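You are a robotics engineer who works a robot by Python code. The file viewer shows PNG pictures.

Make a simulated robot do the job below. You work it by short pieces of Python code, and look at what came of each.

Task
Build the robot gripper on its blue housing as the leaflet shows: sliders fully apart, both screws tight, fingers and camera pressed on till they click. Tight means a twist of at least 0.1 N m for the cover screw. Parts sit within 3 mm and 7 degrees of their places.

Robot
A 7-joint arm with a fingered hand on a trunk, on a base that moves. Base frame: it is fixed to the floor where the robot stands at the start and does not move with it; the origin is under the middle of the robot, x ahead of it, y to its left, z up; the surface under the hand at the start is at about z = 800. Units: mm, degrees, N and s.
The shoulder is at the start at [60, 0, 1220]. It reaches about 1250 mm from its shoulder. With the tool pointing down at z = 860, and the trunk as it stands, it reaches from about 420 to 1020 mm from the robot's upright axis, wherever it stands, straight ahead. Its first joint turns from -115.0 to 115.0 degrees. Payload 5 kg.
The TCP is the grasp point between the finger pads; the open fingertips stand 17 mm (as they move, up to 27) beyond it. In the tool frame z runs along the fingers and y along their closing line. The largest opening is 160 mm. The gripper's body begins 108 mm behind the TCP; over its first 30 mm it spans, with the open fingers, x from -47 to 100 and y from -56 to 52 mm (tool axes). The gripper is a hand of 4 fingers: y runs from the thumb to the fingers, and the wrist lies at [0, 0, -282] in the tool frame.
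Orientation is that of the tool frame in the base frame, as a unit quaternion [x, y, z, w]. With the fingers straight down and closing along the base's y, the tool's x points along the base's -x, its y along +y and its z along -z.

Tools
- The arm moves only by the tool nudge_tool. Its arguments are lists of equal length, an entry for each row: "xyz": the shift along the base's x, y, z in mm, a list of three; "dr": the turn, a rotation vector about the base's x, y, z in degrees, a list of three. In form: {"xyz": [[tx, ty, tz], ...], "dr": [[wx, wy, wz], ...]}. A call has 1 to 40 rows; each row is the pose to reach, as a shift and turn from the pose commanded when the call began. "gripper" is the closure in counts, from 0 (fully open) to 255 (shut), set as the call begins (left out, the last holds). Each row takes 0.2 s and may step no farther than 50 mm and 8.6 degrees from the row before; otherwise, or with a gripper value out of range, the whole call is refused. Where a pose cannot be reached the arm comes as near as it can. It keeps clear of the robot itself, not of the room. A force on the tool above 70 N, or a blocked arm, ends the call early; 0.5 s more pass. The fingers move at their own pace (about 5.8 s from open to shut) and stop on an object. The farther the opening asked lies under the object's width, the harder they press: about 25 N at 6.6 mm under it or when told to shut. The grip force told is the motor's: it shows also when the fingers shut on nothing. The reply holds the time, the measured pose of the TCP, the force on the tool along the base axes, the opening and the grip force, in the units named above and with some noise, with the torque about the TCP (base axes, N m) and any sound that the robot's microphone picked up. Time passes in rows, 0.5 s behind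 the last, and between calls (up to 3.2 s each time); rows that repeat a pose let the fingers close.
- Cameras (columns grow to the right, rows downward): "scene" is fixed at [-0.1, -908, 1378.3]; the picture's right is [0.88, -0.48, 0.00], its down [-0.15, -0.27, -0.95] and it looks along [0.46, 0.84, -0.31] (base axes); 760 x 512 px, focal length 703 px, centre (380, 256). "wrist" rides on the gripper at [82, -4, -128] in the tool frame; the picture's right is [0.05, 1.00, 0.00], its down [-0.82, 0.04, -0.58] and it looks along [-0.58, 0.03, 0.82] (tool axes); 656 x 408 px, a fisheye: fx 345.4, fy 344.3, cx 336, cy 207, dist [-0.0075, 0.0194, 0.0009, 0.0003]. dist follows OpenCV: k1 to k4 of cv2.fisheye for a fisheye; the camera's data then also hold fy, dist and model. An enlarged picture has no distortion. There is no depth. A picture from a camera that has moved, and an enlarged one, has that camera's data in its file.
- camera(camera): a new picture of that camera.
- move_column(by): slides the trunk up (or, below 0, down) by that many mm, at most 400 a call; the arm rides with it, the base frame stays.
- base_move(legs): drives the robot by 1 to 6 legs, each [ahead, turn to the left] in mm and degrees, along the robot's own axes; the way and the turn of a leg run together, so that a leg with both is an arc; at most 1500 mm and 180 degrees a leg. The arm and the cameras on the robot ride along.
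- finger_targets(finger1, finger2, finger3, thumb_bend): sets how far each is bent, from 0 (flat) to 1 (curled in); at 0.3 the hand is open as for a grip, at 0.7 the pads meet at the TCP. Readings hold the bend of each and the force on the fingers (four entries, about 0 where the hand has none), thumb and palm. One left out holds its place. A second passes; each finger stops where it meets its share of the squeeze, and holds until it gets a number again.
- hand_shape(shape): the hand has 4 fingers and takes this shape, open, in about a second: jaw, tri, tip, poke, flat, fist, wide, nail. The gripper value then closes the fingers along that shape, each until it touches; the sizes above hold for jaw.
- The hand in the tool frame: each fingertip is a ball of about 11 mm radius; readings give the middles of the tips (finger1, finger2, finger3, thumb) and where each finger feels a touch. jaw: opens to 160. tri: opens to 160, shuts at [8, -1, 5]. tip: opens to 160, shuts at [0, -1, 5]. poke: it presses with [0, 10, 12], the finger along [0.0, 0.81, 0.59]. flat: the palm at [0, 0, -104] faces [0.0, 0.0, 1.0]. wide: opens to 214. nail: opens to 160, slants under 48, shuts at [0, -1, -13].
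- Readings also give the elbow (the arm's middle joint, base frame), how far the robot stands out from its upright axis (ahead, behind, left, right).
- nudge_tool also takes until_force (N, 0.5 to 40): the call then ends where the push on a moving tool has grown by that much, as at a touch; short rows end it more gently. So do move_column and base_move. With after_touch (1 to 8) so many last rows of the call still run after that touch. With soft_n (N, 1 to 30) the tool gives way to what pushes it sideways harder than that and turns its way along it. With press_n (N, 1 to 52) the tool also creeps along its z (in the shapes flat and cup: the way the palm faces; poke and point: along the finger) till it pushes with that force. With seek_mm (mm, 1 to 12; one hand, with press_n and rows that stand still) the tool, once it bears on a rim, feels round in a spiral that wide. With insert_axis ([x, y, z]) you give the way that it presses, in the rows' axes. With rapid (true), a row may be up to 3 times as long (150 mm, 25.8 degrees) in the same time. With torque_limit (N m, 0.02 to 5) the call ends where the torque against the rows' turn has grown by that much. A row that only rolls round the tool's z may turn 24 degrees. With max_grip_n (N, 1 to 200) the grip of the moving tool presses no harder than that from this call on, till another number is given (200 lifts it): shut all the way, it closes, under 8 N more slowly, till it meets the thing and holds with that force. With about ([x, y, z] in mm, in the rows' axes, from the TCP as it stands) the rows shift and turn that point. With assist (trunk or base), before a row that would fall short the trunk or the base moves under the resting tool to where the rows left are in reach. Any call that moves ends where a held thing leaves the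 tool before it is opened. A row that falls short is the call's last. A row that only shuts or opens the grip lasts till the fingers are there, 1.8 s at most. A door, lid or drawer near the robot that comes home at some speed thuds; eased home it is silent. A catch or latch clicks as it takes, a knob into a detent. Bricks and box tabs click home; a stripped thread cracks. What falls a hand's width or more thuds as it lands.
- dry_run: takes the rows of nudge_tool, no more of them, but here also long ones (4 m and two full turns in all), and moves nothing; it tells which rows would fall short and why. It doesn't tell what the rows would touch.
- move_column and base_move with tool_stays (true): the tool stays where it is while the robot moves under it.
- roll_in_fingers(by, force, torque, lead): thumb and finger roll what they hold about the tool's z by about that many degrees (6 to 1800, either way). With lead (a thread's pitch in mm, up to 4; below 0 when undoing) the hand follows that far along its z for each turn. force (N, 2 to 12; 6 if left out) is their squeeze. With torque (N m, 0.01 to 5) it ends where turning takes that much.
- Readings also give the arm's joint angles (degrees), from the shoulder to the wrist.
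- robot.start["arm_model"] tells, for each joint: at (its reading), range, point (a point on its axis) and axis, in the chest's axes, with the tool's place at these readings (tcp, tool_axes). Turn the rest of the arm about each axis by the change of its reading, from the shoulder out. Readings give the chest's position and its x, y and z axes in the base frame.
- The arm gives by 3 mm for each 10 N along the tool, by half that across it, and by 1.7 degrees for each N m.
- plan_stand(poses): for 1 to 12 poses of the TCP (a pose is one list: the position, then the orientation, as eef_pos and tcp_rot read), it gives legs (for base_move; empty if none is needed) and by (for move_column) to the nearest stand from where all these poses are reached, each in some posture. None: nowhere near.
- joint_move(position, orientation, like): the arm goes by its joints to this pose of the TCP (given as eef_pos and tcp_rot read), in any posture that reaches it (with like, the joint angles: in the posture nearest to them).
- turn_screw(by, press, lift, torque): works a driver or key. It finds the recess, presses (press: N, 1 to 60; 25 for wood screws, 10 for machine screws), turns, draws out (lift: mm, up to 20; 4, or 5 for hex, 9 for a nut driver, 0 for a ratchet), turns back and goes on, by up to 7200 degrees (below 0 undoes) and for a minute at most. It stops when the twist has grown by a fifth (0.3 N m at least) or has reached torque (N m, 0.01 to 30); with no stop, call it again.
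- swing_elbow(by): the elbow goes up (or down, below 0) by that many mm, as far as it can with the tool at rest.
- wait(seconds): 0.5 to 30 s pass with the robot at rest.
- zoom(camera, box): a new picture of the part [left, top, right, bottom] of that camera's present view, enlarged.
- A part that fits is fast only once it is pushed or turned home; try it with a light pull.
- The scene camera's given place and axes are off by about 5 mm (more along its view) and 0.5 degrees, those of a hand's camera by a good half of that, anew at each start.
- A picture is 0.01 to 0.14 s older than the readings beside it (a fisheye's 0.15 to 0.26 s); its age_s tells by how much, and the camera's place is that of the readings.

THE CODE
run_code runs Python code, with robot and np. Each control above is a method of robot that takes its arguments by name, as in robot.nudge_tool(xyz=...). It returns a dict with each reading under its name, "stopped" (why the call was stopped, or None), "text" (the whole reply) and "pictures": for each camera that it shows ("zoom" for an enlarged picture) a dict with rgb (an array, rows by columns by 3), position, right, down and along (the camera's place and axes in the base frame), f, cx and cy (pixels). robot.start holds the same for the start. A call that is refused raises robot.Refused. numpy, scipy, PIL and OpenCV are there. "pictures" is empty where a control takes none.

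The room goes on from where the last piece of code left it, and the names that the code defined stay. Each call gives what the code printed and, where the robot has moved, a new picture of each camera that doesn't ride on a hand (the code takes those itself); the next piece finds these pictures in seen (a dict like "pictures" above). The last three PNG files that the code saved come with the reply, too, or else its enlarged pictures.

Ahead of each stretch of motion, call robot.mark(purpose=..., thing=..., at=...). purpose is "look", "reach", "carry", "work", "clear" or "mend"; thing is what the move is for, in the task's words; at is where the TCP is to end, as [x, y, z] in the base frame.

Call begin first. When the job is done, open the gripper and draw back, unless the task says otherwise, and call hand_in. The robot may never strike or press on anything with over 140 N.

Request:
begin()

```text
The code runs in /workdir/runs/start0.
time: 0.0
eef_pos: [719.4, -40.4, 1157.9]
tcp_rot: [-0.001, 1.0, 0.0, 0.0]
wrist_force: [0.0, 0.1, 0.4]
torque: [-0.03, -0.03, 0.04]
finger_gap: 159.8
grasp_force: 0.0
shape: jaw
bend: [0.3, 0.3, 0.3, 0.3]
finger forces: [0.0, 0.1, 0.0, 0.1, 0.0, 0.0]
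fingertips: [[30.2, 91.1, 7.1], [-0.1, 89.7, 7.0], [-29.7, 89.5, 6.4], [-0.6, -92.4, 3.6]]
joint angles: [18.3, 26.1, 19.3, 98.0, -10.0, 57.6, -85.4]
elbow: [305.5, -68.2, 1652.6]
trunk travel left (down, up): [-575.0, 415.0]
robot x, y, heading: [2.6, 3.6, -0.1]
stands out: [773.0, 310.0, 350.0, 350.0]
chest position: [-0.2, -0.1, 1220.8]
chest axes: [[1.0, 0.0, -0.0001], [0.0, 1.0, 0.0], [0.0001, 0.0, 1.0]]
at 0 s; pictures: scene
```

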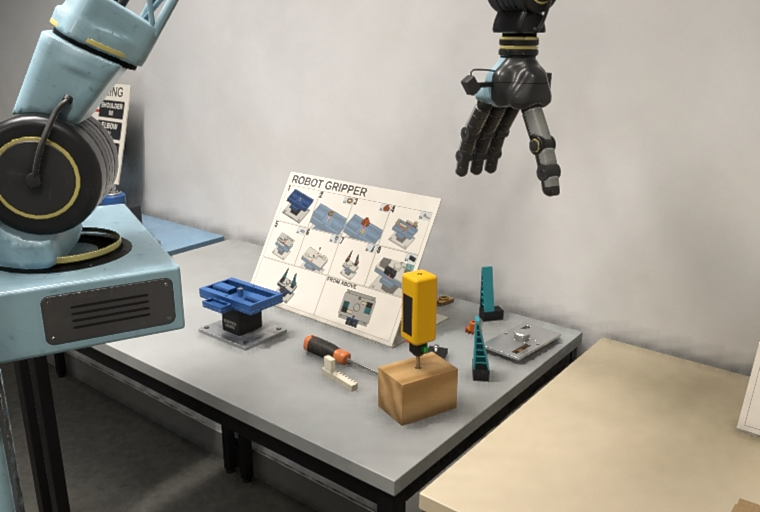

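```python
from PIL import Image
import cv2
def save(p,name):
    Image.fromarray(p['rgb']).save(name)
r=robot.zoom(camera='scene',box=[250,160,450,350]); save(r['pictures']['zoom'],'a.png'); print(r['pictures']['zoom']['rgb'].shape)
r=robot.zoom(camera='scene',box=[400,250,590,400]); save(r['pictures']['zoom'],'b.png')
r=robot.camera(camera='wrist'); save(r['pictures']['wrist'],'c.png'); print(r['text']); print({k:v for k,v in r['pictures']['wrist'].items() if k!='rgb'})
print(robot.start.keys()); print(robot.start['arm_model'])
```

```text
(512, 760, 3)
taken
{'position': array([ 636.9,  -45.4, 1285.7]), 'right': array([-0.0516,  0.9987, -0.0013]), 'down': array([0.8148, 0.0429, 0.5782]), 'along': array([ 0.5774,  0.0287, -0.8159]), 'f': 345.4, 'cx': 336.0, 'cy': 207.0, 'fy': 344.3, 'dist': array([-0.0075,  0.0194,  0.0009,  0.0003]), 'model': 'fisheye', 'age_s': 0.185}
dict_keys(['stopped', 'text', 'time', 'eef_pos', 'tcp_rot', 'wrist_force', 'torque', 'finger_gap', 'grasp_force', 'shape', 'bend', 'finger forces', 'fingertips', 'joint angles', 'elbow', 'trunk travel left (down, up)', 'robot x, y, heading', 'stands out', 'chest position', 'chest axes', 'pictures', 'arm_model'])
{'at': [18.28, 26.05, 19.34, 97.99, -9.96, 57.63, -85.42], 'range': [[-112.0, 112.0], [-18.0, 155.0], [-147.0, 147.0], [2.0, 147.0], [-164.0, 164.0], [-115.0, 115.0], [-172.0, 172.0]], 'point': [[59.9, 0.0, -99.9], [59.9, -0.1, 0.1], [122.3, -20.7, 134.6], [307.3, -66.8, 430.7], [454.7, -62.4, 387.7], [718.6, -41.4, 220.0], [718.6, -41.4, 150.0]], 'axis': [[0.0001, 0.0, -1.0], [0.3137, 0.9495, 0.0001], [0.4169, -0.1378, 0.8984], [0.0135, 0.9893, 0.1455], [0.8421, 0.0672, -0.5351], [-0.0799, 0.9968, -0.0007], [0.0004, -0.0006, -1.0]], 'slides': [False, False, False, False, False, False, False], 'tcp':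 [718.7, -41.6, -61.7], 'tool_axes': [[-1.0, -0.0001, -0.0004], [-0.0001, 1.0, -0.0006], [0.0004, -0.0006, -1.0]]}
at 0 s; pictures: a.png, b.png, c.png
```

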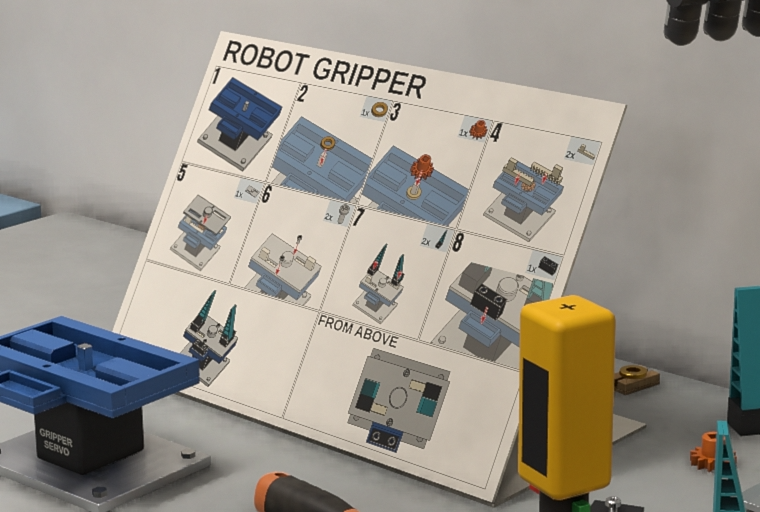

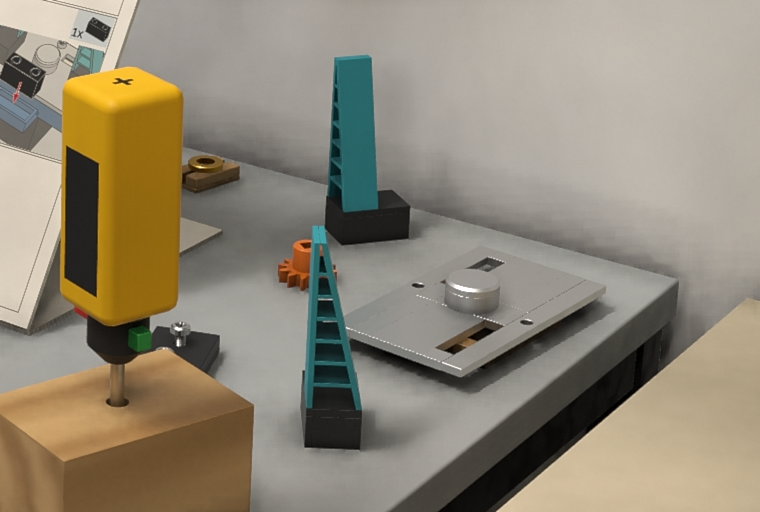

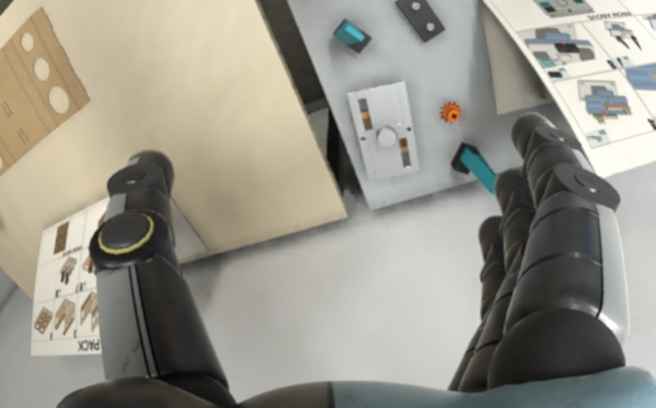

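```python
def z(box,name,cam='scene'):
    r=robot.zoom(camera=cam,box=box); p=r['pictures']['zoom']; save(p,name); return p
z([280,175,355,235],'a.png'); z([340,190,430,255],'b.png'); z([262,222,345,280],'c.png')
```

```text
at 0 s; pictures: a.png, b.png, c.png
```

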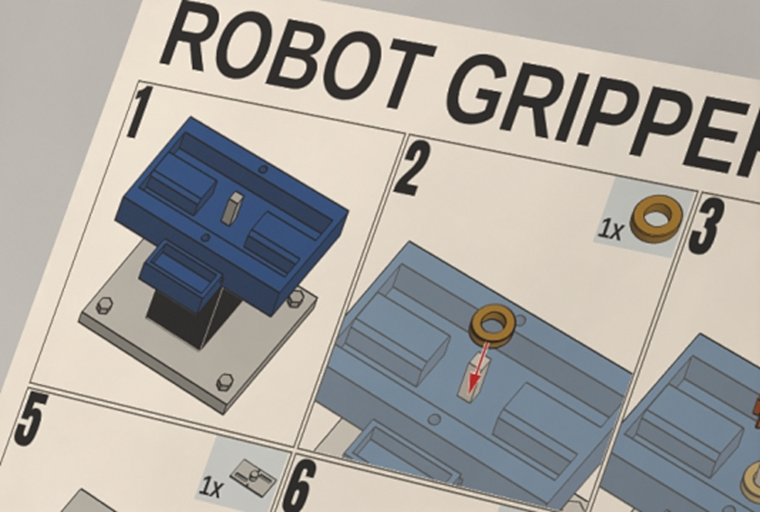

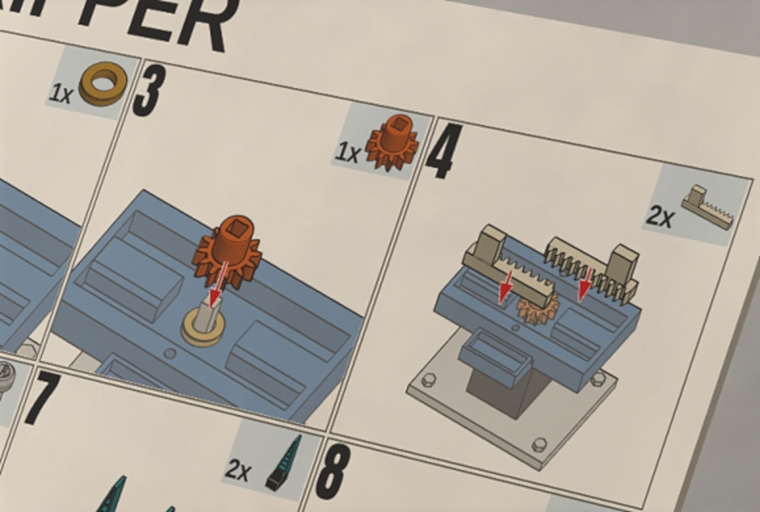

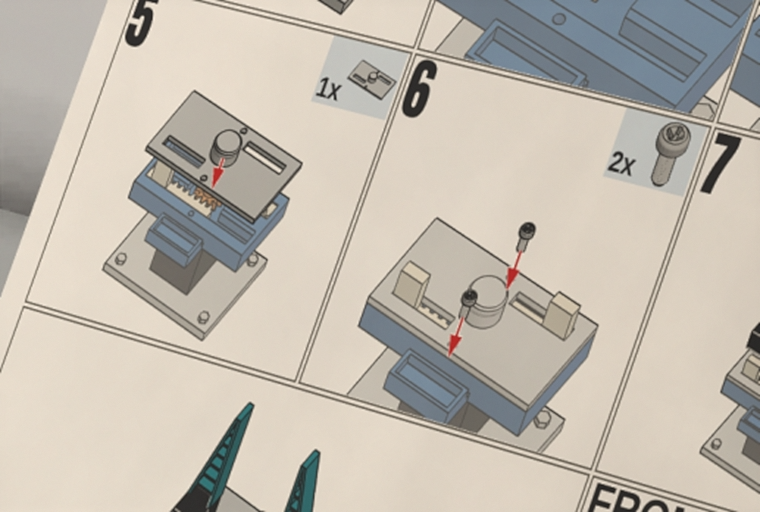

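```python
z([330,238,415,298],'a.png'); z([320,280,395,335],'b.png'); z([255,258,325,310],'c.png')
```

```text
at 0 s; pictures: a.png, b.png, c.png
```

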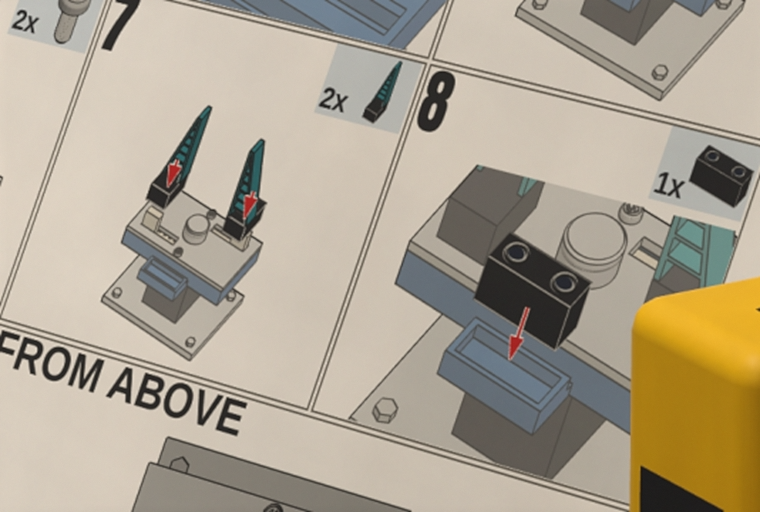

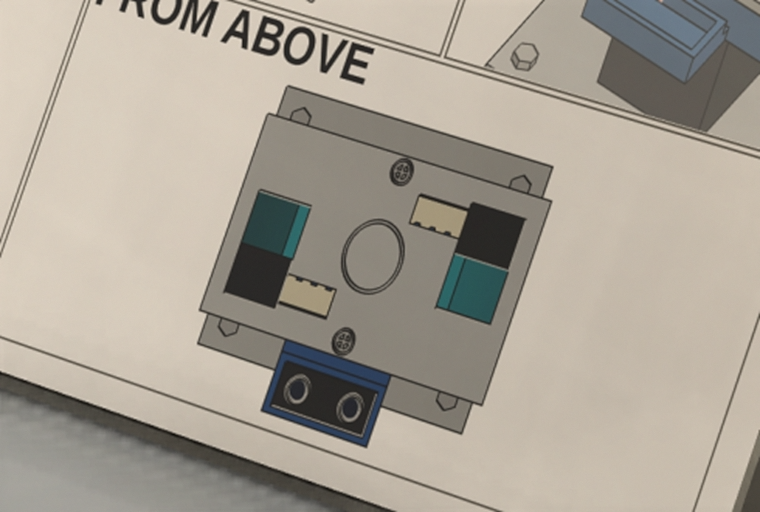

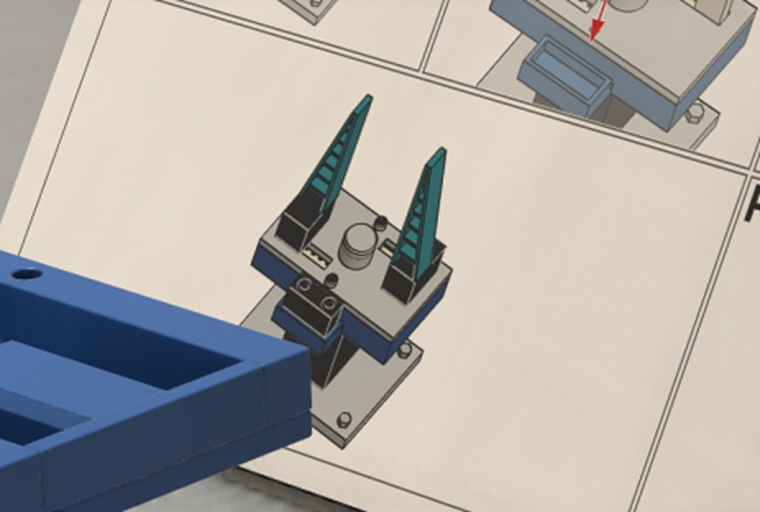

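```python
z([185,265,305,355],'a.png'); z([290,320,410,405],'b.png'); z([370,255,520,430],'c.png')
```

```text
at 0 s; pictures: a.png, b.png, c.png
```

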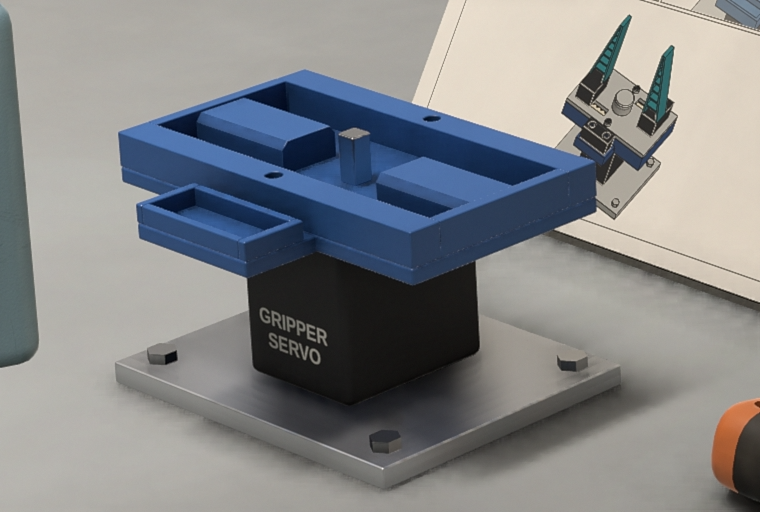

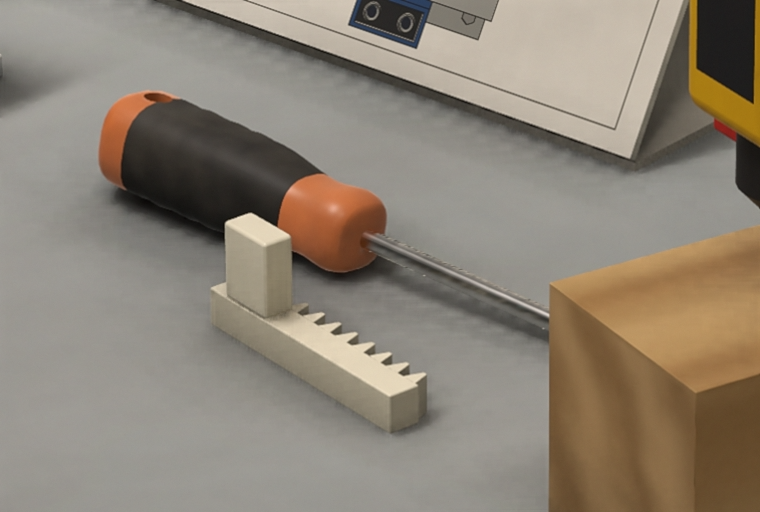

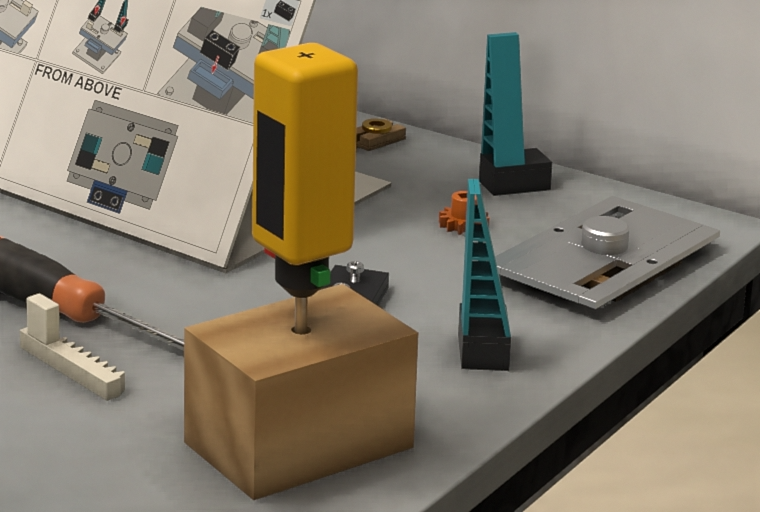

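```python
from scipy.spatial.transform import Rotation as Rot
np.set_printoptions(precision=2,suppress=True,linewidth=160)
def ray(p,u,v):
    if p.get('model')=='fisheye':
        K=np.array([[p['f'],0,p['cx']],[0,p['fy'],p['cy']],[0,0,1.]])
        xd=(u-p['cx'])/p['f']; yd=(v-p['cy'])/p['fy']; td=np.hypot(xd,yd); k=p['dist']; t=td
        for i in range(20):
            f=t*(1+k[0]*t**2+k[1]*t**4+k[2]*t**6+k[3]*t**8)-td
            t-=f/(1+3*k[0]*t**2+5*k[1]*t**4+7*k[2]*t**6+9*k[3]*t**8)
        s=np.sin(t)/max(td,1e-9); d=np.array([xd*s,yd*s,np.cos(t)])
    else:
        d=np.array([(u-p['cx'])/p['f'],(v-p['cy'])/p.get('fy',p['f']),1.])
    w=d[0]*np.array(p['right'])+d[1]*np.array(p['down'])+d[2]*np.array(p['along'])
    return np.array(p['position'],float),w/np.linalg.norm(w)
def onz(p,u,v,zz):
    o,d=ray(p,u,v); return o+d*(zz-o[2])/d[2]
def proj(p,X):
    X=np.atleast_2d(np.array(X,float))-np.array(p['position'])
    x=X@np.array(p['right']); y=X@np.array(p['down']); zc=X@np.array(p['along'])
    if p.get('model')=='fisheye':
        r=np.hypot(x,y); t=np.arctan2(r,zc); k=p['dist']; td=t*(1+k[0]*t**2+k[1]*t**4+k[2]*t**6+k[3]*t**8)
        return np.c_[p['cx']+p['f']*td*x/r,p['cy']+p['fy']*td*y/r].squeeze()
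    return np.c_[p['cx']+p['f']*x/zc,p['cy']+p.get('fy',p['f'])*y/zc].squeeze()
def tri(*obs):
    A=np.zeros((3,3)); b=np.zeros(3); R=[]
    for p,u,v in obs:
        o,d=ray(p,u,v); M=np.eye(3)-np.outer(d,d); A+=M; b+=M@o; R.append((M,o))
    X=np.linalg.solve(A,b); return X,[round(float(np.linalg.norm(M@(X-o))),2) for M,o in R]
S0=robot.start['pictures']['scene']; print({k:v for k,v in S0.items() if k!='rgb'})
W0=robot.camera(camera='wrist')['pictures']['wrist']
for n,uv in dict(plate_near=(246,351),plate_l=(198,333),plate_r=(287,333),tbl_near=(394,484),tbl_r=(582,332),tbl_far=(228,238),block=(402,426),rack=(352,391),f1=(481,381),f2=(492,320),gear=(470,332),washer=(444,304),leafR=(393,348),leafL=(247,300)).items():
    print(n,onz(S0,*uv,800))
pw=z([320,0,520,200],'a.png','wrist'); print({k:v for k,v in pw.items() if k!='rgb'})
z([60,170,300,400],'b.png')
z([420,280,490,335],'c.png')
```

```text
{'position': array([  -0.1, -908. , 1378.3]), 'right': array([ 0.88, -0.48,  0.  ]), 'down': array([-0.15, -0.27, -0.95]), 'along': array([ 0.46,  0.84, -0.31]), 'f': 703.4, 'cx': 380.0, 'cy': 256.0, 'age_s': 0.044}
plate_near [359.57 277.44 800.  ]
plate_l [301.81 403.76 800.  ]
plate_r [458.35 318.09 800.  ]
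tbl_near [ 401.78 -212.71  800.  ]
tbl_r [980.76  37.76 800.  ]
tbl_far [ 557.37 1035.47  800.  ]
block [484.48 -92.88 800.  ]
rack [466.31  42.36 800.  ]
f1 [678.   -33.11 800.  ]
f2 [859.65 174.17 800.  ]
gear [783.11 145.94 800.  ]
washer [821.71 298.   800.  ]
leafR [610.16 155.33 800.  ]
leafL [446.35 531.12 800.  ]
{'position': array([ 636.9,  -45.4, 1285.7]), 'right': array([-0.05,  1.  , -0.  ]), 'down': array([0.81, 0.04, 0.58]), 'along': array([ 0.58,  0.03, -0.82]), 'f': 874.0, 'cx': 52.2, 'cy': 673.8, 'age_s': 0.185}
at 0 s; pictures: a.png, b.png, c.png
```

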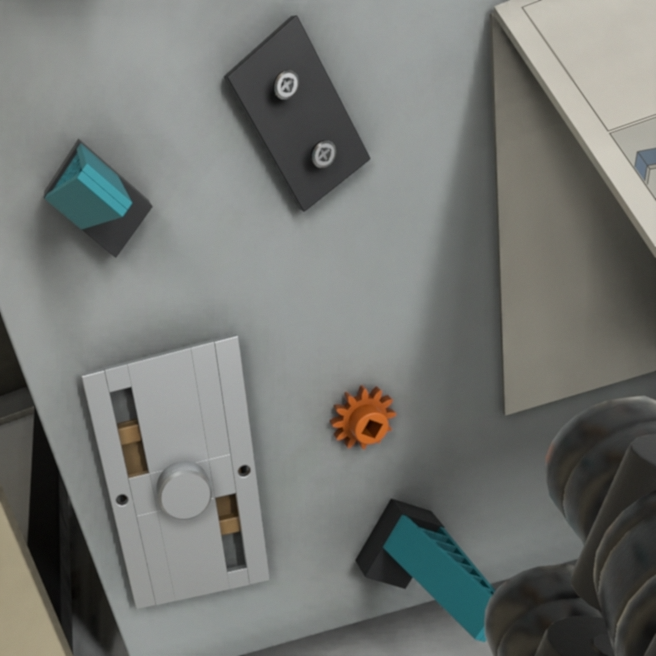

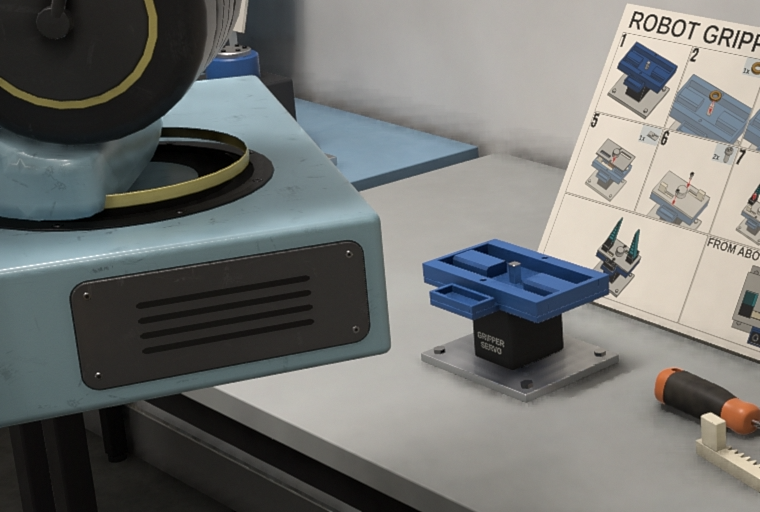

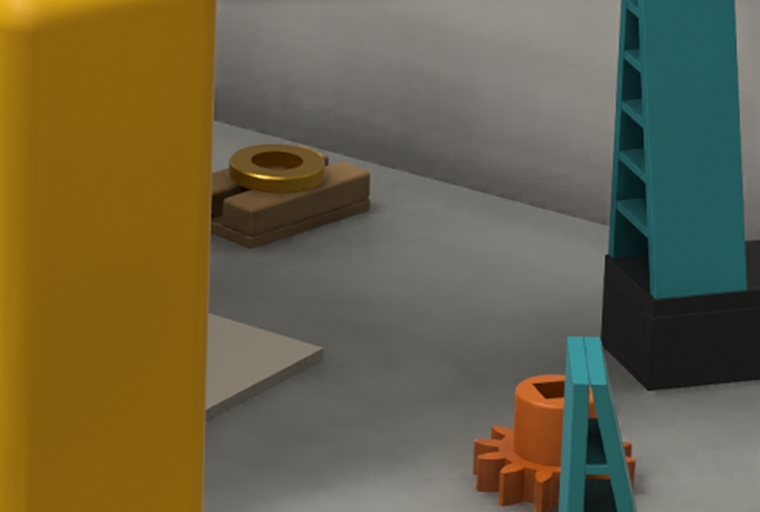

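```python
np.set_printoptions(precision=4,suppress=True,linewidth=160)
print({k:v for k,v in S0.items() if k!='rgb'})
for i in range(3):
    r=robot.camera(camera='wrist'); print({k:v for k,v in r.items() if k!='pictures'}); print({k:v for k,v in r['pictures']['wrist'].items() if k!='rgb'})
pw0=pw
ps1=z([440,300,566,385],'a.png'); print({k:v for k,v in ps1.items() if k!='rgb'})
pw1=z([456,0,656,200],'b.png','wrist')
pw2=z([330,70,440,185],'c.png','wrist'); print({k:v for k,v in pw2.items() if k!='rgb'},pw2['rgb'].shape)
```

```text
{'position': array([  -0.1, -908. , 1378.3]), 'right': array([ 0.8772, -0.4801,  0.    ]), 'down': array([-0.1468, -0.2682, -0.9521]), 'along': array([ 0.4571,  0.8352, -0.3058]), 'f': 703.4, 'cx': 380.0, 'cy': 256.0, 'age_s': 0.044}
{'stopped': None, 'text': 'taken', 'taken': ''}
{'position': array([ 636.9,  -45.4, 1285.7]), 'right': array([-0.0516,  0.9987, -0.0013]), 'down': array([0.8148, 0.0429, 0.5782]), 'along': array([ 0.5774,  0.0287, -0.8159]), 'f': 345.4, 'cx': 336.0, 'cy': 207.0, 'fy': 344.3, 'dist': array([-0.0075,  0.0194,  0.0009,  0.0003]), 'model': 'fisheye', 'age_s': 0.185}
{'stopped': None, 'text': 'taken', 'taken': ''}
{'position': array([ 636.9,  -45.4, 1285.7]), 'right': array([-0.0516,  0.9987, -0.0013]), 'down': array([0.8148, 0.0429, 0.5782]), 'along': array([ 0.5774,  0.0287, -0.8159]), 'f': 345.4, 'cx': 336.0, 'cy': 207.0, 'fy': 344.3, 'dist': array([-0.0075,  0.0194,  0.0009,  0.0003]), 'model': 'fisheye', 'age_s': 0.185}
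{'stopped': None, 'text': 'taken', 'taken': ''}
{'position': array([ 636.9,  -45.4, 1285.7]), 'right': array([-0.0516,  0.9987, -0.0013]), 'down': array([0.8148, 0.0429, 0.5782]), 'along': array([ 0.5774,  0.0287, -0.8159]), 'f': 345.4, 'cx': 336.0, 'cy': 207.0, 'fy': 344.3, 'dist': array([-0.0075,  0.0194,  0.0009,  0.0003]), 'model': 'fisheye', 'age_s': 0.185}
{'position': array([  -0.1, -908. , 1378.3]), 'right': array([ 0.8772, -0.4801,  0.    ]), 'down': array([-0.1468, -0.2682, -0.9521]), 'along': array([ 0.4571,  0.8352, -0.3058]), 'f': 4236.7, 'cx': -360.9, 'cy': -265.0, 'age_s': 0.044}
{'position': array([ 636.9,  -45.4, 1285.7]), 'right': array([-0.0516,  0.9987, -0.0013]), 'down': array([0.8148, 0.0429, 0.5782]), 'along': array([ 0.5774,  0.0287, -0.8159]), 'f': 1769.1, 'cx': 52.8, 'cy': 768.9, 'age_s': 0.185} (656, 656, 3)
at 0 s; pictures: a.png, b.png, c.png
```

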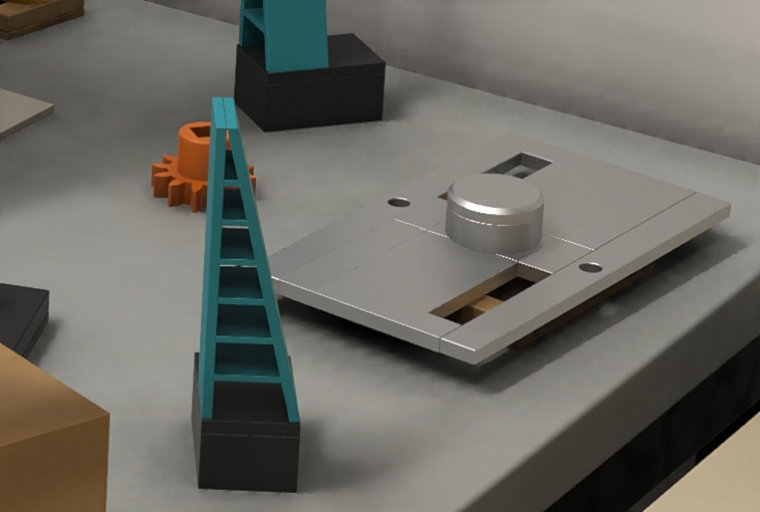

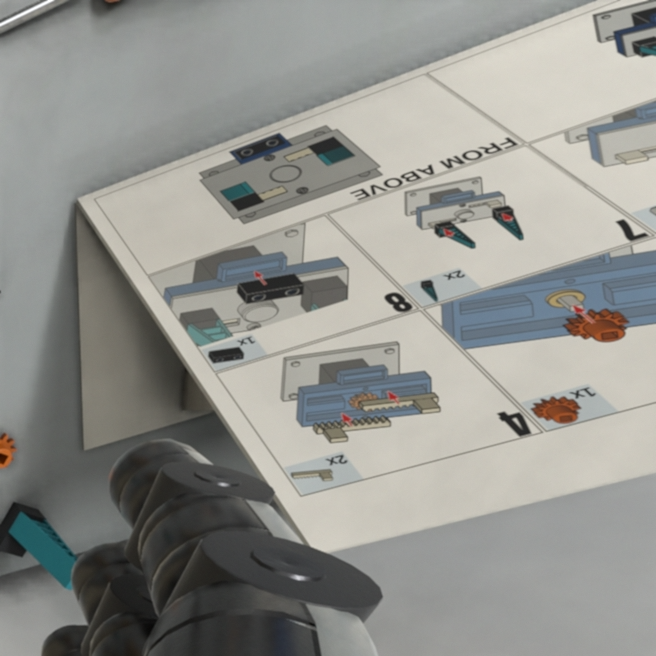

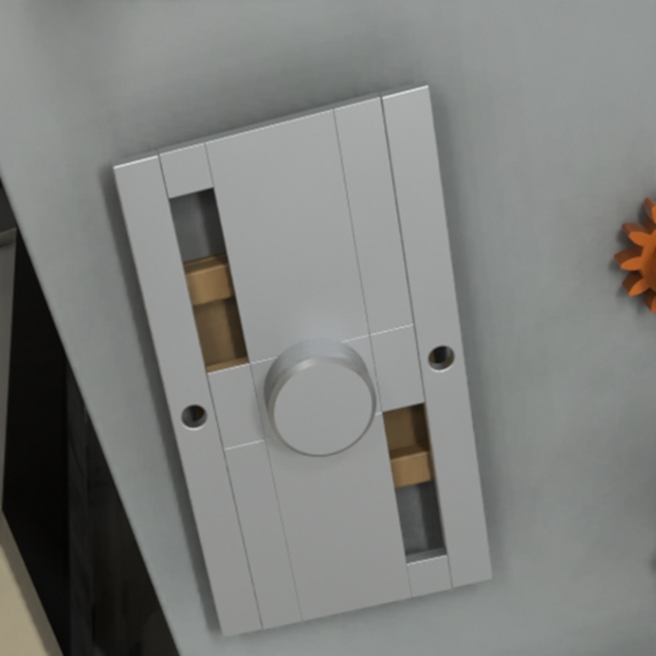

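```python
np.set_printoptions(precision=2,suppress=True,linewidth=160)
for a,b in [((398,202),(441,357)),((590,267),(194,416)),((475,350),(114,166)),((730,205),(222,635)),((515,135),(492,579))]:
    print(tri((ps1,*a),(pw2,*b)))
print('finger tip',tri((ps1,223,112),(pw0,104,192)))
print('leaf foot',tri((ps1,52,103),(pw0,505,414)))
print('screw block',tri((ps1,49,290),(pw0,303,211)))
ph=z([185,265,305,355],'a.png'); print({k:v for k,v in ph.items() if k!='rgb'})
for zz in (800,808):
    P=[onz(ph,*uv,zz) for uv in [(116,362),(386,469),(621,366)]]
    print(P,np.linalg.norm(P[0]-P[1]),np.linalg.norm(P[2]-P[1]),(P[0]+P[2])/2)
for zz in (870,875,880,885):
    P=[onz(ph,*uv,zz) for uv in [(119,132),(411,234),(596,159),(305,70)]]
    print(P,np.linalg.norm(P[0]-P[1]),np.linalg.norm(P[2]-P[1]),np.mean(P,0),np.degrees(np.arctan2(*(P[2]-P[1])[1::-1])))
z([180,160,460,360],'b.png')
pl=z([226,275,256,300],'c.png')
```

```text
(array([819.4 ,  73.31, 817.74]), [3.13, 3.13])
(array([840.83,   6.16, 817.7 ]), [2.7, 2.7])
(array([772.59, -21.48, 816.84]), [2.56, 2.56])
(array([912.4 ,  21.73, 817.48]), [2.69, 2.69])
(array([889.74, 101.07, 816.32]), [2.3, 2.3])
finger tip (array([675.33, -22.44, 913.39]), [3.24, 3.24])
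leaf foot (array([783.34, 216.04, 806.02]), [4.16, 4.16])
screw block (array([689.44,  80.04, 812.48]), [3.45, 3.45])
{'position': array([  -0.1, -908. , 1378.3]), 'right': array([ 0.88, -0.48,  0.  ]), 'down': array([-0.15, -0.27, -0.95]), 'along': array([ 0.46,  0.84, -0.31]), 'f': 4001.3, 'cx': 1148.0, 'cy': -51.2, 'age_s': 0.044}
[array([308.56, 424.74, 800.  ]), array([364.67, 292.49, 800.  ]), array([465.68, 334.72, 800.  ])] 143.66410887758047 109.48996503554285 [387.12 379.73 800.  ]
[array([304.29, 406.31, 808.  ]), array([359.62, 275.88, 808.  ]), array([459.24, 317.53, 808.  ])] 141.67670982687898 107.97531914191622 [381.77 361.92 808.  ]
[array([326.93, 468.81, 870.  ]), array([387.68, 322.43, 870.  ]), array([469.  , 359.61, 870.  ]), array([406.74, 501.93, 870.  ])] 158.4932317875004 89.41607329712994 [397.59 413.19 870.  ] 24.572928396408315
[array([323.71, 455.27, 875.  ]), array([383.86, 310.32, 875.  ]), array([464.38, 347.14, 875.  ]), array([402.74, 488.06, 875.  ])] 156.93417973371834 88.53651326076235 [393.67 400.2  875.  ] 24.572928396408315
[array([320.5 , 441.73, 880.  ]), array([380.05, 298.22, 880.  ]), array([459.77, 334.67, 880.  ]), array([398.74, 474.19, 880.  ])] 155.375127679936 87.65695322439475 [389.76 387.2  880.  ] 24.572928396408322
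[array([317.28, 428.18, 885.  ]), array([376.24, 286.12, 885.  ]), array([455.15, 322.2 , 885.  ]), array([394.73, 460.32, 885.  ])] 153.81607562615375 86.77739318802705 [385.85 374.21 885.  ] 24.572928396408194
at 0 s; pictures: a.png, b.png, c.png
```

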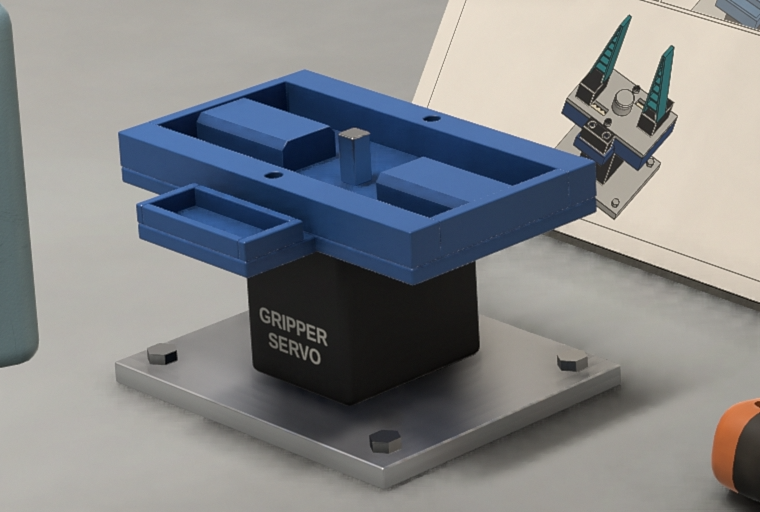

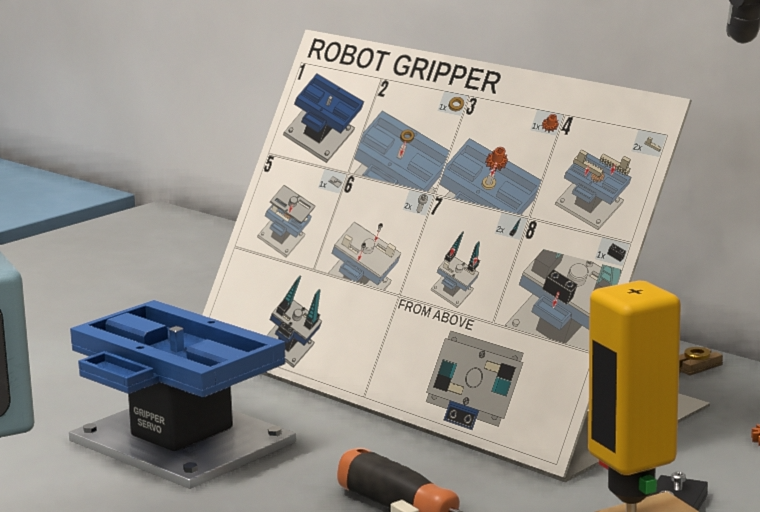

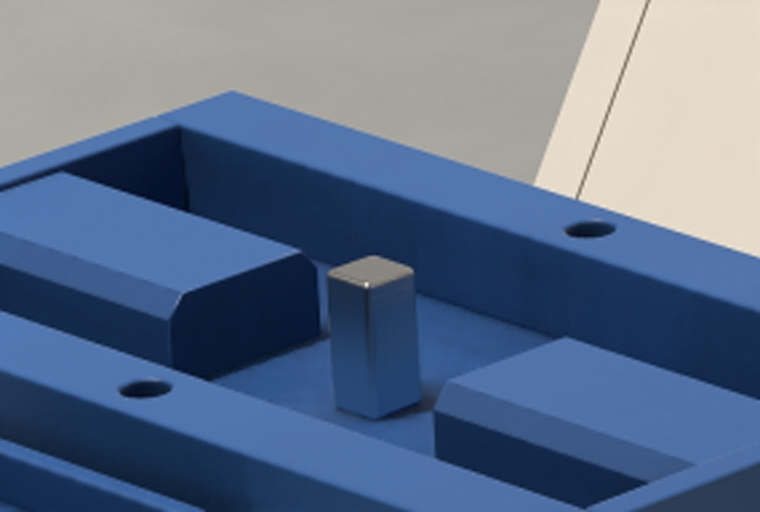

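```python
th=np.radians(23.2); U=np.array([np.cos(th),np.sin(th),0]); V=np.array([-np.sin(th),np.cos(th),0]); Z=np.array([0,0,1.])
def T(X): X=np.array(X); return np.array([X@U,X@V,X[2]])
def B(u,v,zz): return u*U+v*V+zz*Z
X,e=tri((S0,441,198),(pw1,333,550)); print('leaf top R',X,T(X),e)
X2=onz(S0,291,172,X[2]); print('leaf top L',X2,T(X2))
X,e=tri((S0,392,346),(pw1,78,200)); print('leaf bot R',X,T(X),e)
for n,uv,zz in [('washer',(444,298),815),('tblr',(582,332),800),('tblnear',(394,484),800),('tblfar',(228,238),800),('gear',(470,328),805),('f2',(492,316),805),('f1',(481,376),805),('housing',(240,296),888),('drv hole',(418,367),865),('rack',(340,382),805)]:
    X=onz(S0,*uv,zz); print(n,X,T(X))
print(tri((S0,582,332),(W0,371,209)))
z([560,250,760,512],'a.png'); z([0,0,400,260],'b.png'); z([430,0,600,210],'c.png')
```

```text
leaf top R [ 744.06  203.37 1068.13] [ 764.01 -106.19 1068.13] [1.06, 1.06]
leaf top L [ 587.05  590.34 1068.13] [ 772.14  311.34 1068.13]
leaf bot R [608.05 148.91 806.11] [ 617.55 -102.67  806.11] [3.45, 3.45]
washer [820.27 296.58 815.  ] [870.77 -50.54 815.  ]
tblr [980.76  37.76 800.  ] [ 916.33 -351.65  800.  ]
tblnear [ 401.78 -212.71  800.  ] [ 285.49 -353.79  800.  ]
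tblfar [ 557.37 1035.47  800.  ] [920.21 732.16 800.  ]
gear [787.95 153.02 805.  ] [ 784.51 -169.76  805.  ]
f2 [865.38 182.09 805.  ] [ 867.13 -173.55  805.  ]
f1 [683.13 -25.81 805.  ] [ 617.72 -292.83  805.  ]
housing [373.35 339.06 888.  ] [476.73 164.57 888.  ]
drv hole [541.65 -44.78 865.  ] [ 480.21 -254.53  865.  ]
rack [458.35  72.22 805.  ] [ 449.74 -114.18  805.  ]
(array([977.63,  32.76, 803.29]), [1.63, 1.63])
at 0 s; pictures: a.png, b.png, c.png
```

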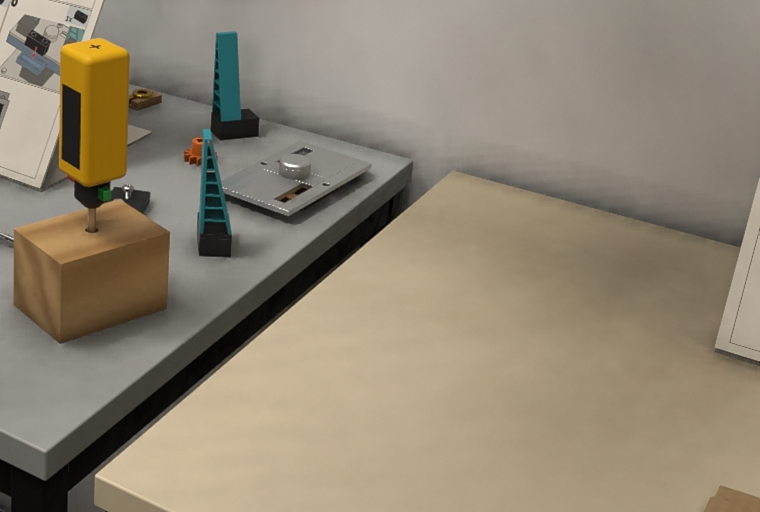

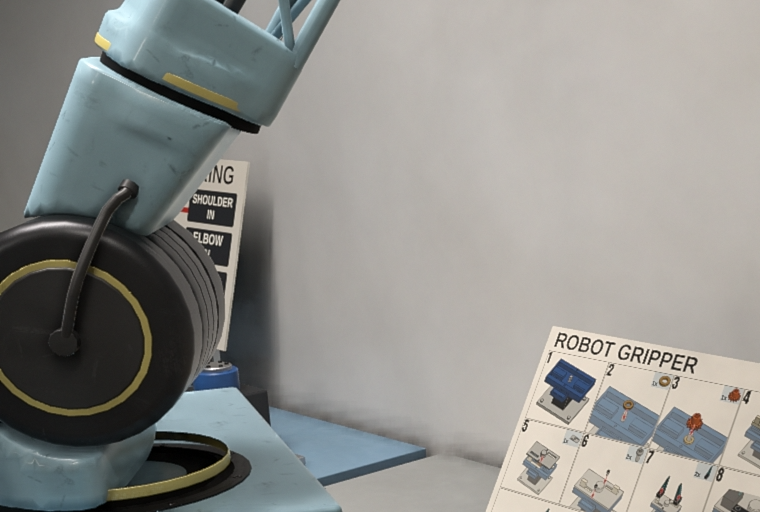

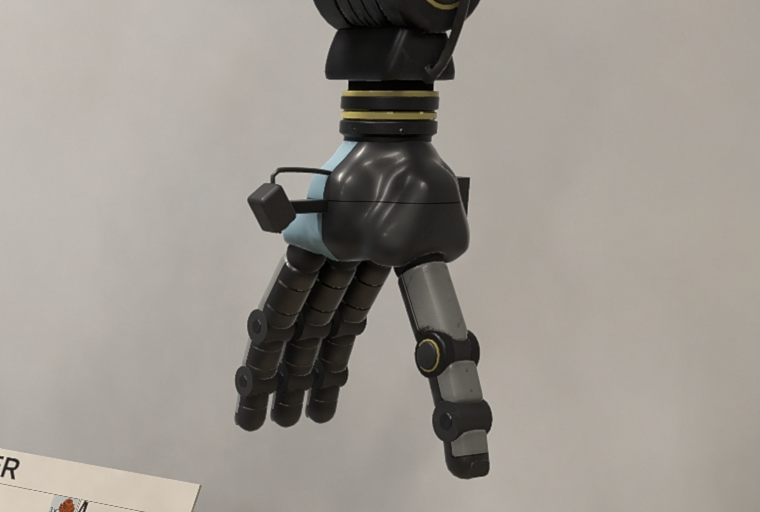

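```python
pg=z([270,60,410,240],'a.png','wrist')
pg2=z([340,0,560,70],'b.png','wrist')
pg3=z([460,40,580,160],'c.png','wrist')
```

```text
at 0 s; pictures: a.png, b.png, c.png
```

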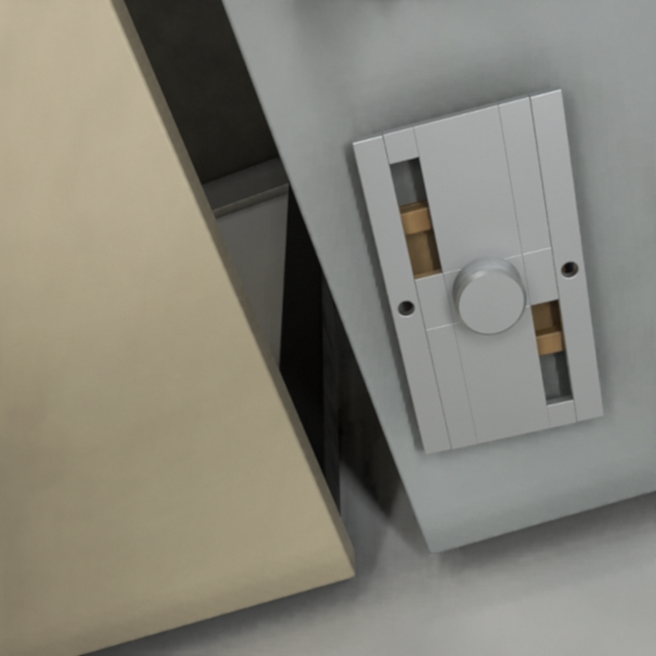

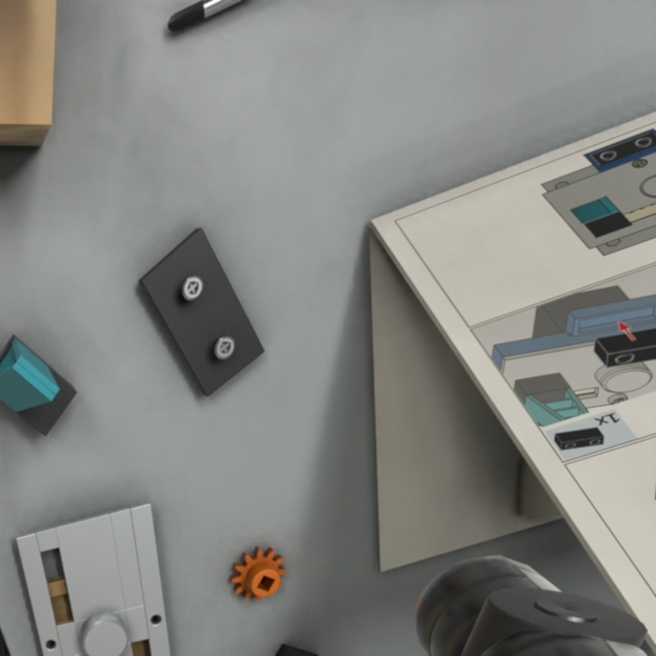

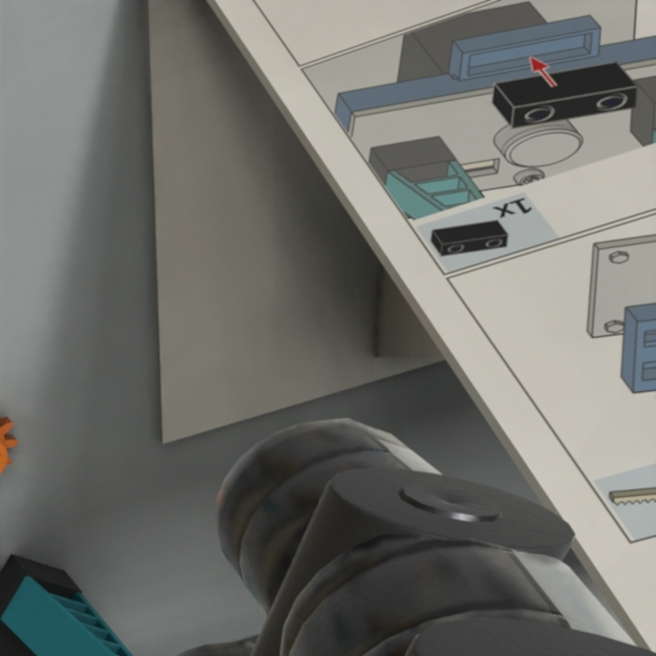

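```python
for uv in [(202,184),(278,156)]:
    print(T(onz(pg,*uv,0)))
for uv in [(217,217),(289,188)]:
    print([T(onz(pg,*uv,zz)) for zz in (60,80,100)])
print('strut',T(onz(pg3,378,356,804)),T(onz(pg3,163,442,804)))
def Ryaw(psi): return Rot.from_euler('z',psi,degrees=True)*Rot.from_quat([0,1,0,0])
cur=dict(p=np.array(robot.start['eef_pos']),R=Rot.from_quat(robot.start['tcp_rot']))
for psi in (23,68,113,-67):
    r=robot.dry_run(xyz=[(B(871,-50,830)-cur['p']).tolist()],dr=[[0,0,psi]]); print(psi,r['text'])
print(r)
```

```text
[ 924.2  -556.73    0.  ]
[ 924.57 -466.59    0.  ]
[array([ 945.93, -543.47,   60.  ]), array([ 939.75, -539.38,   80.  ]), array([ 933.58, -535.28,  100.  ])]
[array([ 943.28, -459.73,   60.  ]), array([ 937.15, -457.  ,   80.  ]), array([ 931.02, -454.28,  100.  ])]
strut [801.55 -29.34 804.  ] [ 808.17 -112.73  804.  ]
23 every row is in reach
fingertips at the last pose, as now bent (base frame): [[757.0, 367.0, 824.0], [785.0, 379.0, 824.0], [812.0, 391.0, 824.0], [856.0, 211.0, 827.0]]
68 every row is in reach
fingertips at the last pose, as now bent (base frame): [[725.0, 302.0, 824.0], [736.0, 330.0, 824.0], [747.0, 358.0, 824.0], [905.0, 262.0, 827.0]]
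113 every row is in reach
fingertips at the last pose, as now bent (base frame): [[749.0, 233.0, 824.0], [737.0, 261.0, 824.0], [725.0, 289.0, 824.0], [904.0, 332.0, 827.0]]
-67 every row is in reach
fingertips at the last pose, as now bent (base frame): [[891.0, 359.0, 824.0], [903.0, 331.0, 824.0], [914.0, 304.0, 824.0], [735.0, 260.0, 827.0]]
{'stopped': None, 'text': 'every row is in reach\nfingertips at the last pose, as now bent (base frame): [[891.0, 359.0, 824.0], [903.0, 331.0, 824.0], [914.0, 304.0, 824.0], [735.0, 260.0, 827.0]]', 'every row is in reach': '', 'fingertips at the last pose, as now bent (base frame)': [[891.0, 359.0, 824.0], [903.0, 331.0, 824.0], [914.0, 304.0, 824.0], [735.0, 260.0, 827.0]], 'pictures': {}}
at 0 s; pictures: scene
```

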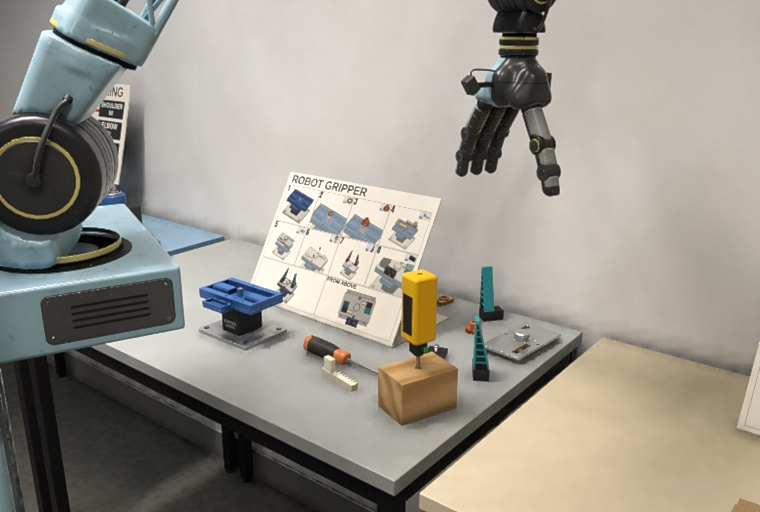

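```python
from scipy.spatial.transform import Slerp
from scipy.ndimage import gaussian_filter1d
last={}
LOG=[]
def upd(r,resync=False,show=True):
    global last
    last=r; LOG.append({k:v for k,v in r.items() if k!='pictures'})
    p=np.array(r['eef_pos']); R=Rot.from_quat(r['tcp_rot'])
    if resync or r['stopped']:
        cur['p']=p.copy()
        if resync=='rot': cur['R']=R
    if show:
        known=['time','eef_pos','tcp_rot','wrist_force','torque','finger_gap','grasp_force','shape','bend','finger forces','fingertips','joint angles','elbow','trunk travel','robot x','stands out','chest']
        extra=[l for l in r['text'].split('\n') if not any(l.startswith(k) for k in known)]
        F=np.array(r['wrist_force'])
        print(f"t={r['time']} T={T(p)} cmd={T(cur['p'])} rerr={np.degrees((R*cur['R'].inv()).as_rotvec())} F={T(F)} tq={T(r['torque'])} gap={r['finger_gap']} grip={r['grasp_force']} ff={r.get('finger forces')} stop={r['stopped']}",extra)
    return r
def rows_for(wps,vmax=40,wmax=7.5,blend=25,acc=14):
    P=[cur['p']]+[np.array(w[0],float) for w in wps]; Rs=[cur['R']]
    for w in wps: Rs.append(w[1] if w[1] is not None else Rs[-1])
    L=[0]
    for i in range(1,len(P)):
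        d=np.linalg.norm(P[i]-P[i-1]); a=np.degrees((Rs[i]*Rs[i-1].inv()).magnitude())
        L.append(L[-1]+max(d,a*vmax/wmax,1e-3))
    L=np.array(L); tot=L[-1]; n=max(int(tot*2),20); s=np.linspace(0,tot,n+1)
    PP=np.stack([np.interp(s,L,np.array(P)[:,k]) for k in range(3)],1)
    Q=Slerp(L,Rot.concatenate(Rs))(np.clip(s,0,tot)).as_quat()
    for i in range(1,len(Q)):
        if Q[i]@Q[i-1]<0: Q[i]*=-1
    if blend>0 and len(wps)>1:
        sg=blend/2/(tot/n); m=min(int(4*sg)+1,n)
        def sm(A):
            E=np.r_[2*A[0]-A[m:0:-1],A,2*A[-1]-A[-2:-m-2:-1]]; return gaussian_filter1d(E,sg,axis=0,mode='nearest')[m:m+n+1]
        PP=sm(PP); Q=sm(Q); PP[-1]=P[-1]; Q[-1]=Rs[-1].as_quat()
    N=1
    while True:
        v=np.array([min(vmax,acc*(i+1),acc*(N-i)) for i in range(N)],float)
        if v.sum()>=tot: break
        N+=1
    ss=np.cumsum(v)/v.sum()*tot
    pos=np.stack([np.interp(ss,s,PP[:,k]) for k in range(3)],1); q=np.stack([np.interp(ss,s[:-1],Q[:-1,k]) for k in range(4)],1); q[-1]=Rs[-1].as_quat()
    R=Rot.from_quat(q)
    return (pos-cur['p']),np.degrees((R*cur['R'].inv()).as_rotvec()),P[-1],Rs[-1]
def go(wps,hold=0,vmax=40,wmax=7.5,blend=25,acc=14,dry=False,show=True,**kw):
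    xyz,dr,pe,Re=rows_for(wps,vmax,wmax,blend,acc)
    xyz=xyz.tolist()+[xyz[-1].tolist()]*hold; dr=dr.tolist()+[dr[-1].tolist()]*hold
    if dry:
        r=robot.dry_run(xyz=xyz,dr=dr); print(len(xyz),r['text']); return r
    r=robot.nudge_tool(xyz=xyz,dr=dr,**kw)
    cur['p']=pe; cur['R']=Re
    return upd(r,resync=('press_n' in kw or 'soft_n' in kw),show=show)
def still(n=1,show=True,**kw):
    r=robot.nudge_tool(xyz=[[0,0,0]]*n,dr=[[0,0,0]]*n,**kw)
    return upd(r,resync=('press_n' in kw or 'soft_n' in kw),show=show)
def G(mm): return int(round(255*(1-mm/160)))
def mark(purpose,thing,at): robot.mark(purpose=purpose,thing=thing,at=[round(float(x),1) for x in at])
def Rt(dpsi=0,tilt=0):
    # yaw relative to table frame; tilt>0 leans the wrist toward the camera side
    return Ryaw(23.2+dpsi)*Rot.from_euler('y',-tilt,degrees=True)
def tag(p):
    p['tcp']=np.array(last['eef_pos']); p['quat']=np.array(last['tcp_rot']); p['cmdp']=cur['p'].copy(); p['cmdR']=cur['R']; p['t']=last['time']; return p
def wpic(name=None):
    p=robot.camera(camera='wrist')['pictures']['wrist']
    if name: save(p,name)
    return tag(p)
def zat(X,half,name=None,cam='wrist'):
    base=robot.camera(camera='wrist')['pictures']['wrist'] if cam=='wrist' else S0
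    c=proj(base,X); H,Wd=base['rgb'].shape[:2]
    hx=half if cam=='wrist' else half*760/512
    l=min(max(0,c[0]-hx),Wd-2*hx); t=min(max(0,c[1]-half),H-2*half)
    p=robot.zoom(camera=cam,box=[int(l),int(t),int(l+2*hx),int(t+2*half)])['pictures']['zoom']
    if name: save(p,name)
    return tag(p)
last=robot.start
for p in (W0,pw0,pw1,pw2,pg,pg2,pg3): tag(p)
cur=dict(p=np.array(robot.start['eef_pos']),R=Ryaw(0))
print(Rt(0,5).as_matrix())
tgt=B(858,-75,1125)
mark('reach','washer',B(871,-50,825))
r=upd(robot.hand_shape(shape='nail')); print(r['fingertips'])
r=go([(tgt,Rt(0,0))],gripper=G(34)); print(r['fingertips'],r['joint angles'],r['pictures'].keys())
W1=wpic('a.png')
```

```text
[[-0.92 -0.39  0.08]
 [-0.39  0.92  0.03]
 [-0.09  0.   -1.  ]]
t=0.9 T=[ 645.31 -320.53 1158.  ] cmd=[ 645.31 -320.53 1157.9 ] rerr=[0.   0.   0.11] F=[ 0.01 -0.98 -0.4 ] tq=[0.   0.03 0.02] gap=159.8 grip=0.1 ff=[0.0, 0.0, 0.1, 0.0, 0.0, 0.0] stop=None []
[[29.8, 117.9, -8.9], [-0.1, 89.7, 7.0], [-30.9, 118.8, -8.3], [-0.1, -93.5, 4.3]]
t=3.6 T=[ 858.15  -77.53 1124.5 ] cmd=[ 858.  -75. 1125.] rerr=[-0.16  0.2   0.12] F=[-0.37 -0.6   0.  ] tq=[-0.    0.02  0.01] gap=40.6 grip=0.0 ff=[0.1, 0.0, 0.0, 0.0, 0.0, 0.0] stop=None ["joints allow a turn about the tool's z of: [290.0, -100.0]"]
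[[29.7, 122.5, -13.6], [-0.2, 23.6, -13.1], [-29.8, 123.2, -13.9], [-0.3, -33.7, -10.3]] [-5.4, 44.6, 24.5, 72.2, -18.3, 67.2, -82.5] dict_keys([])
at 4 s; pictures: scene, a.png
```

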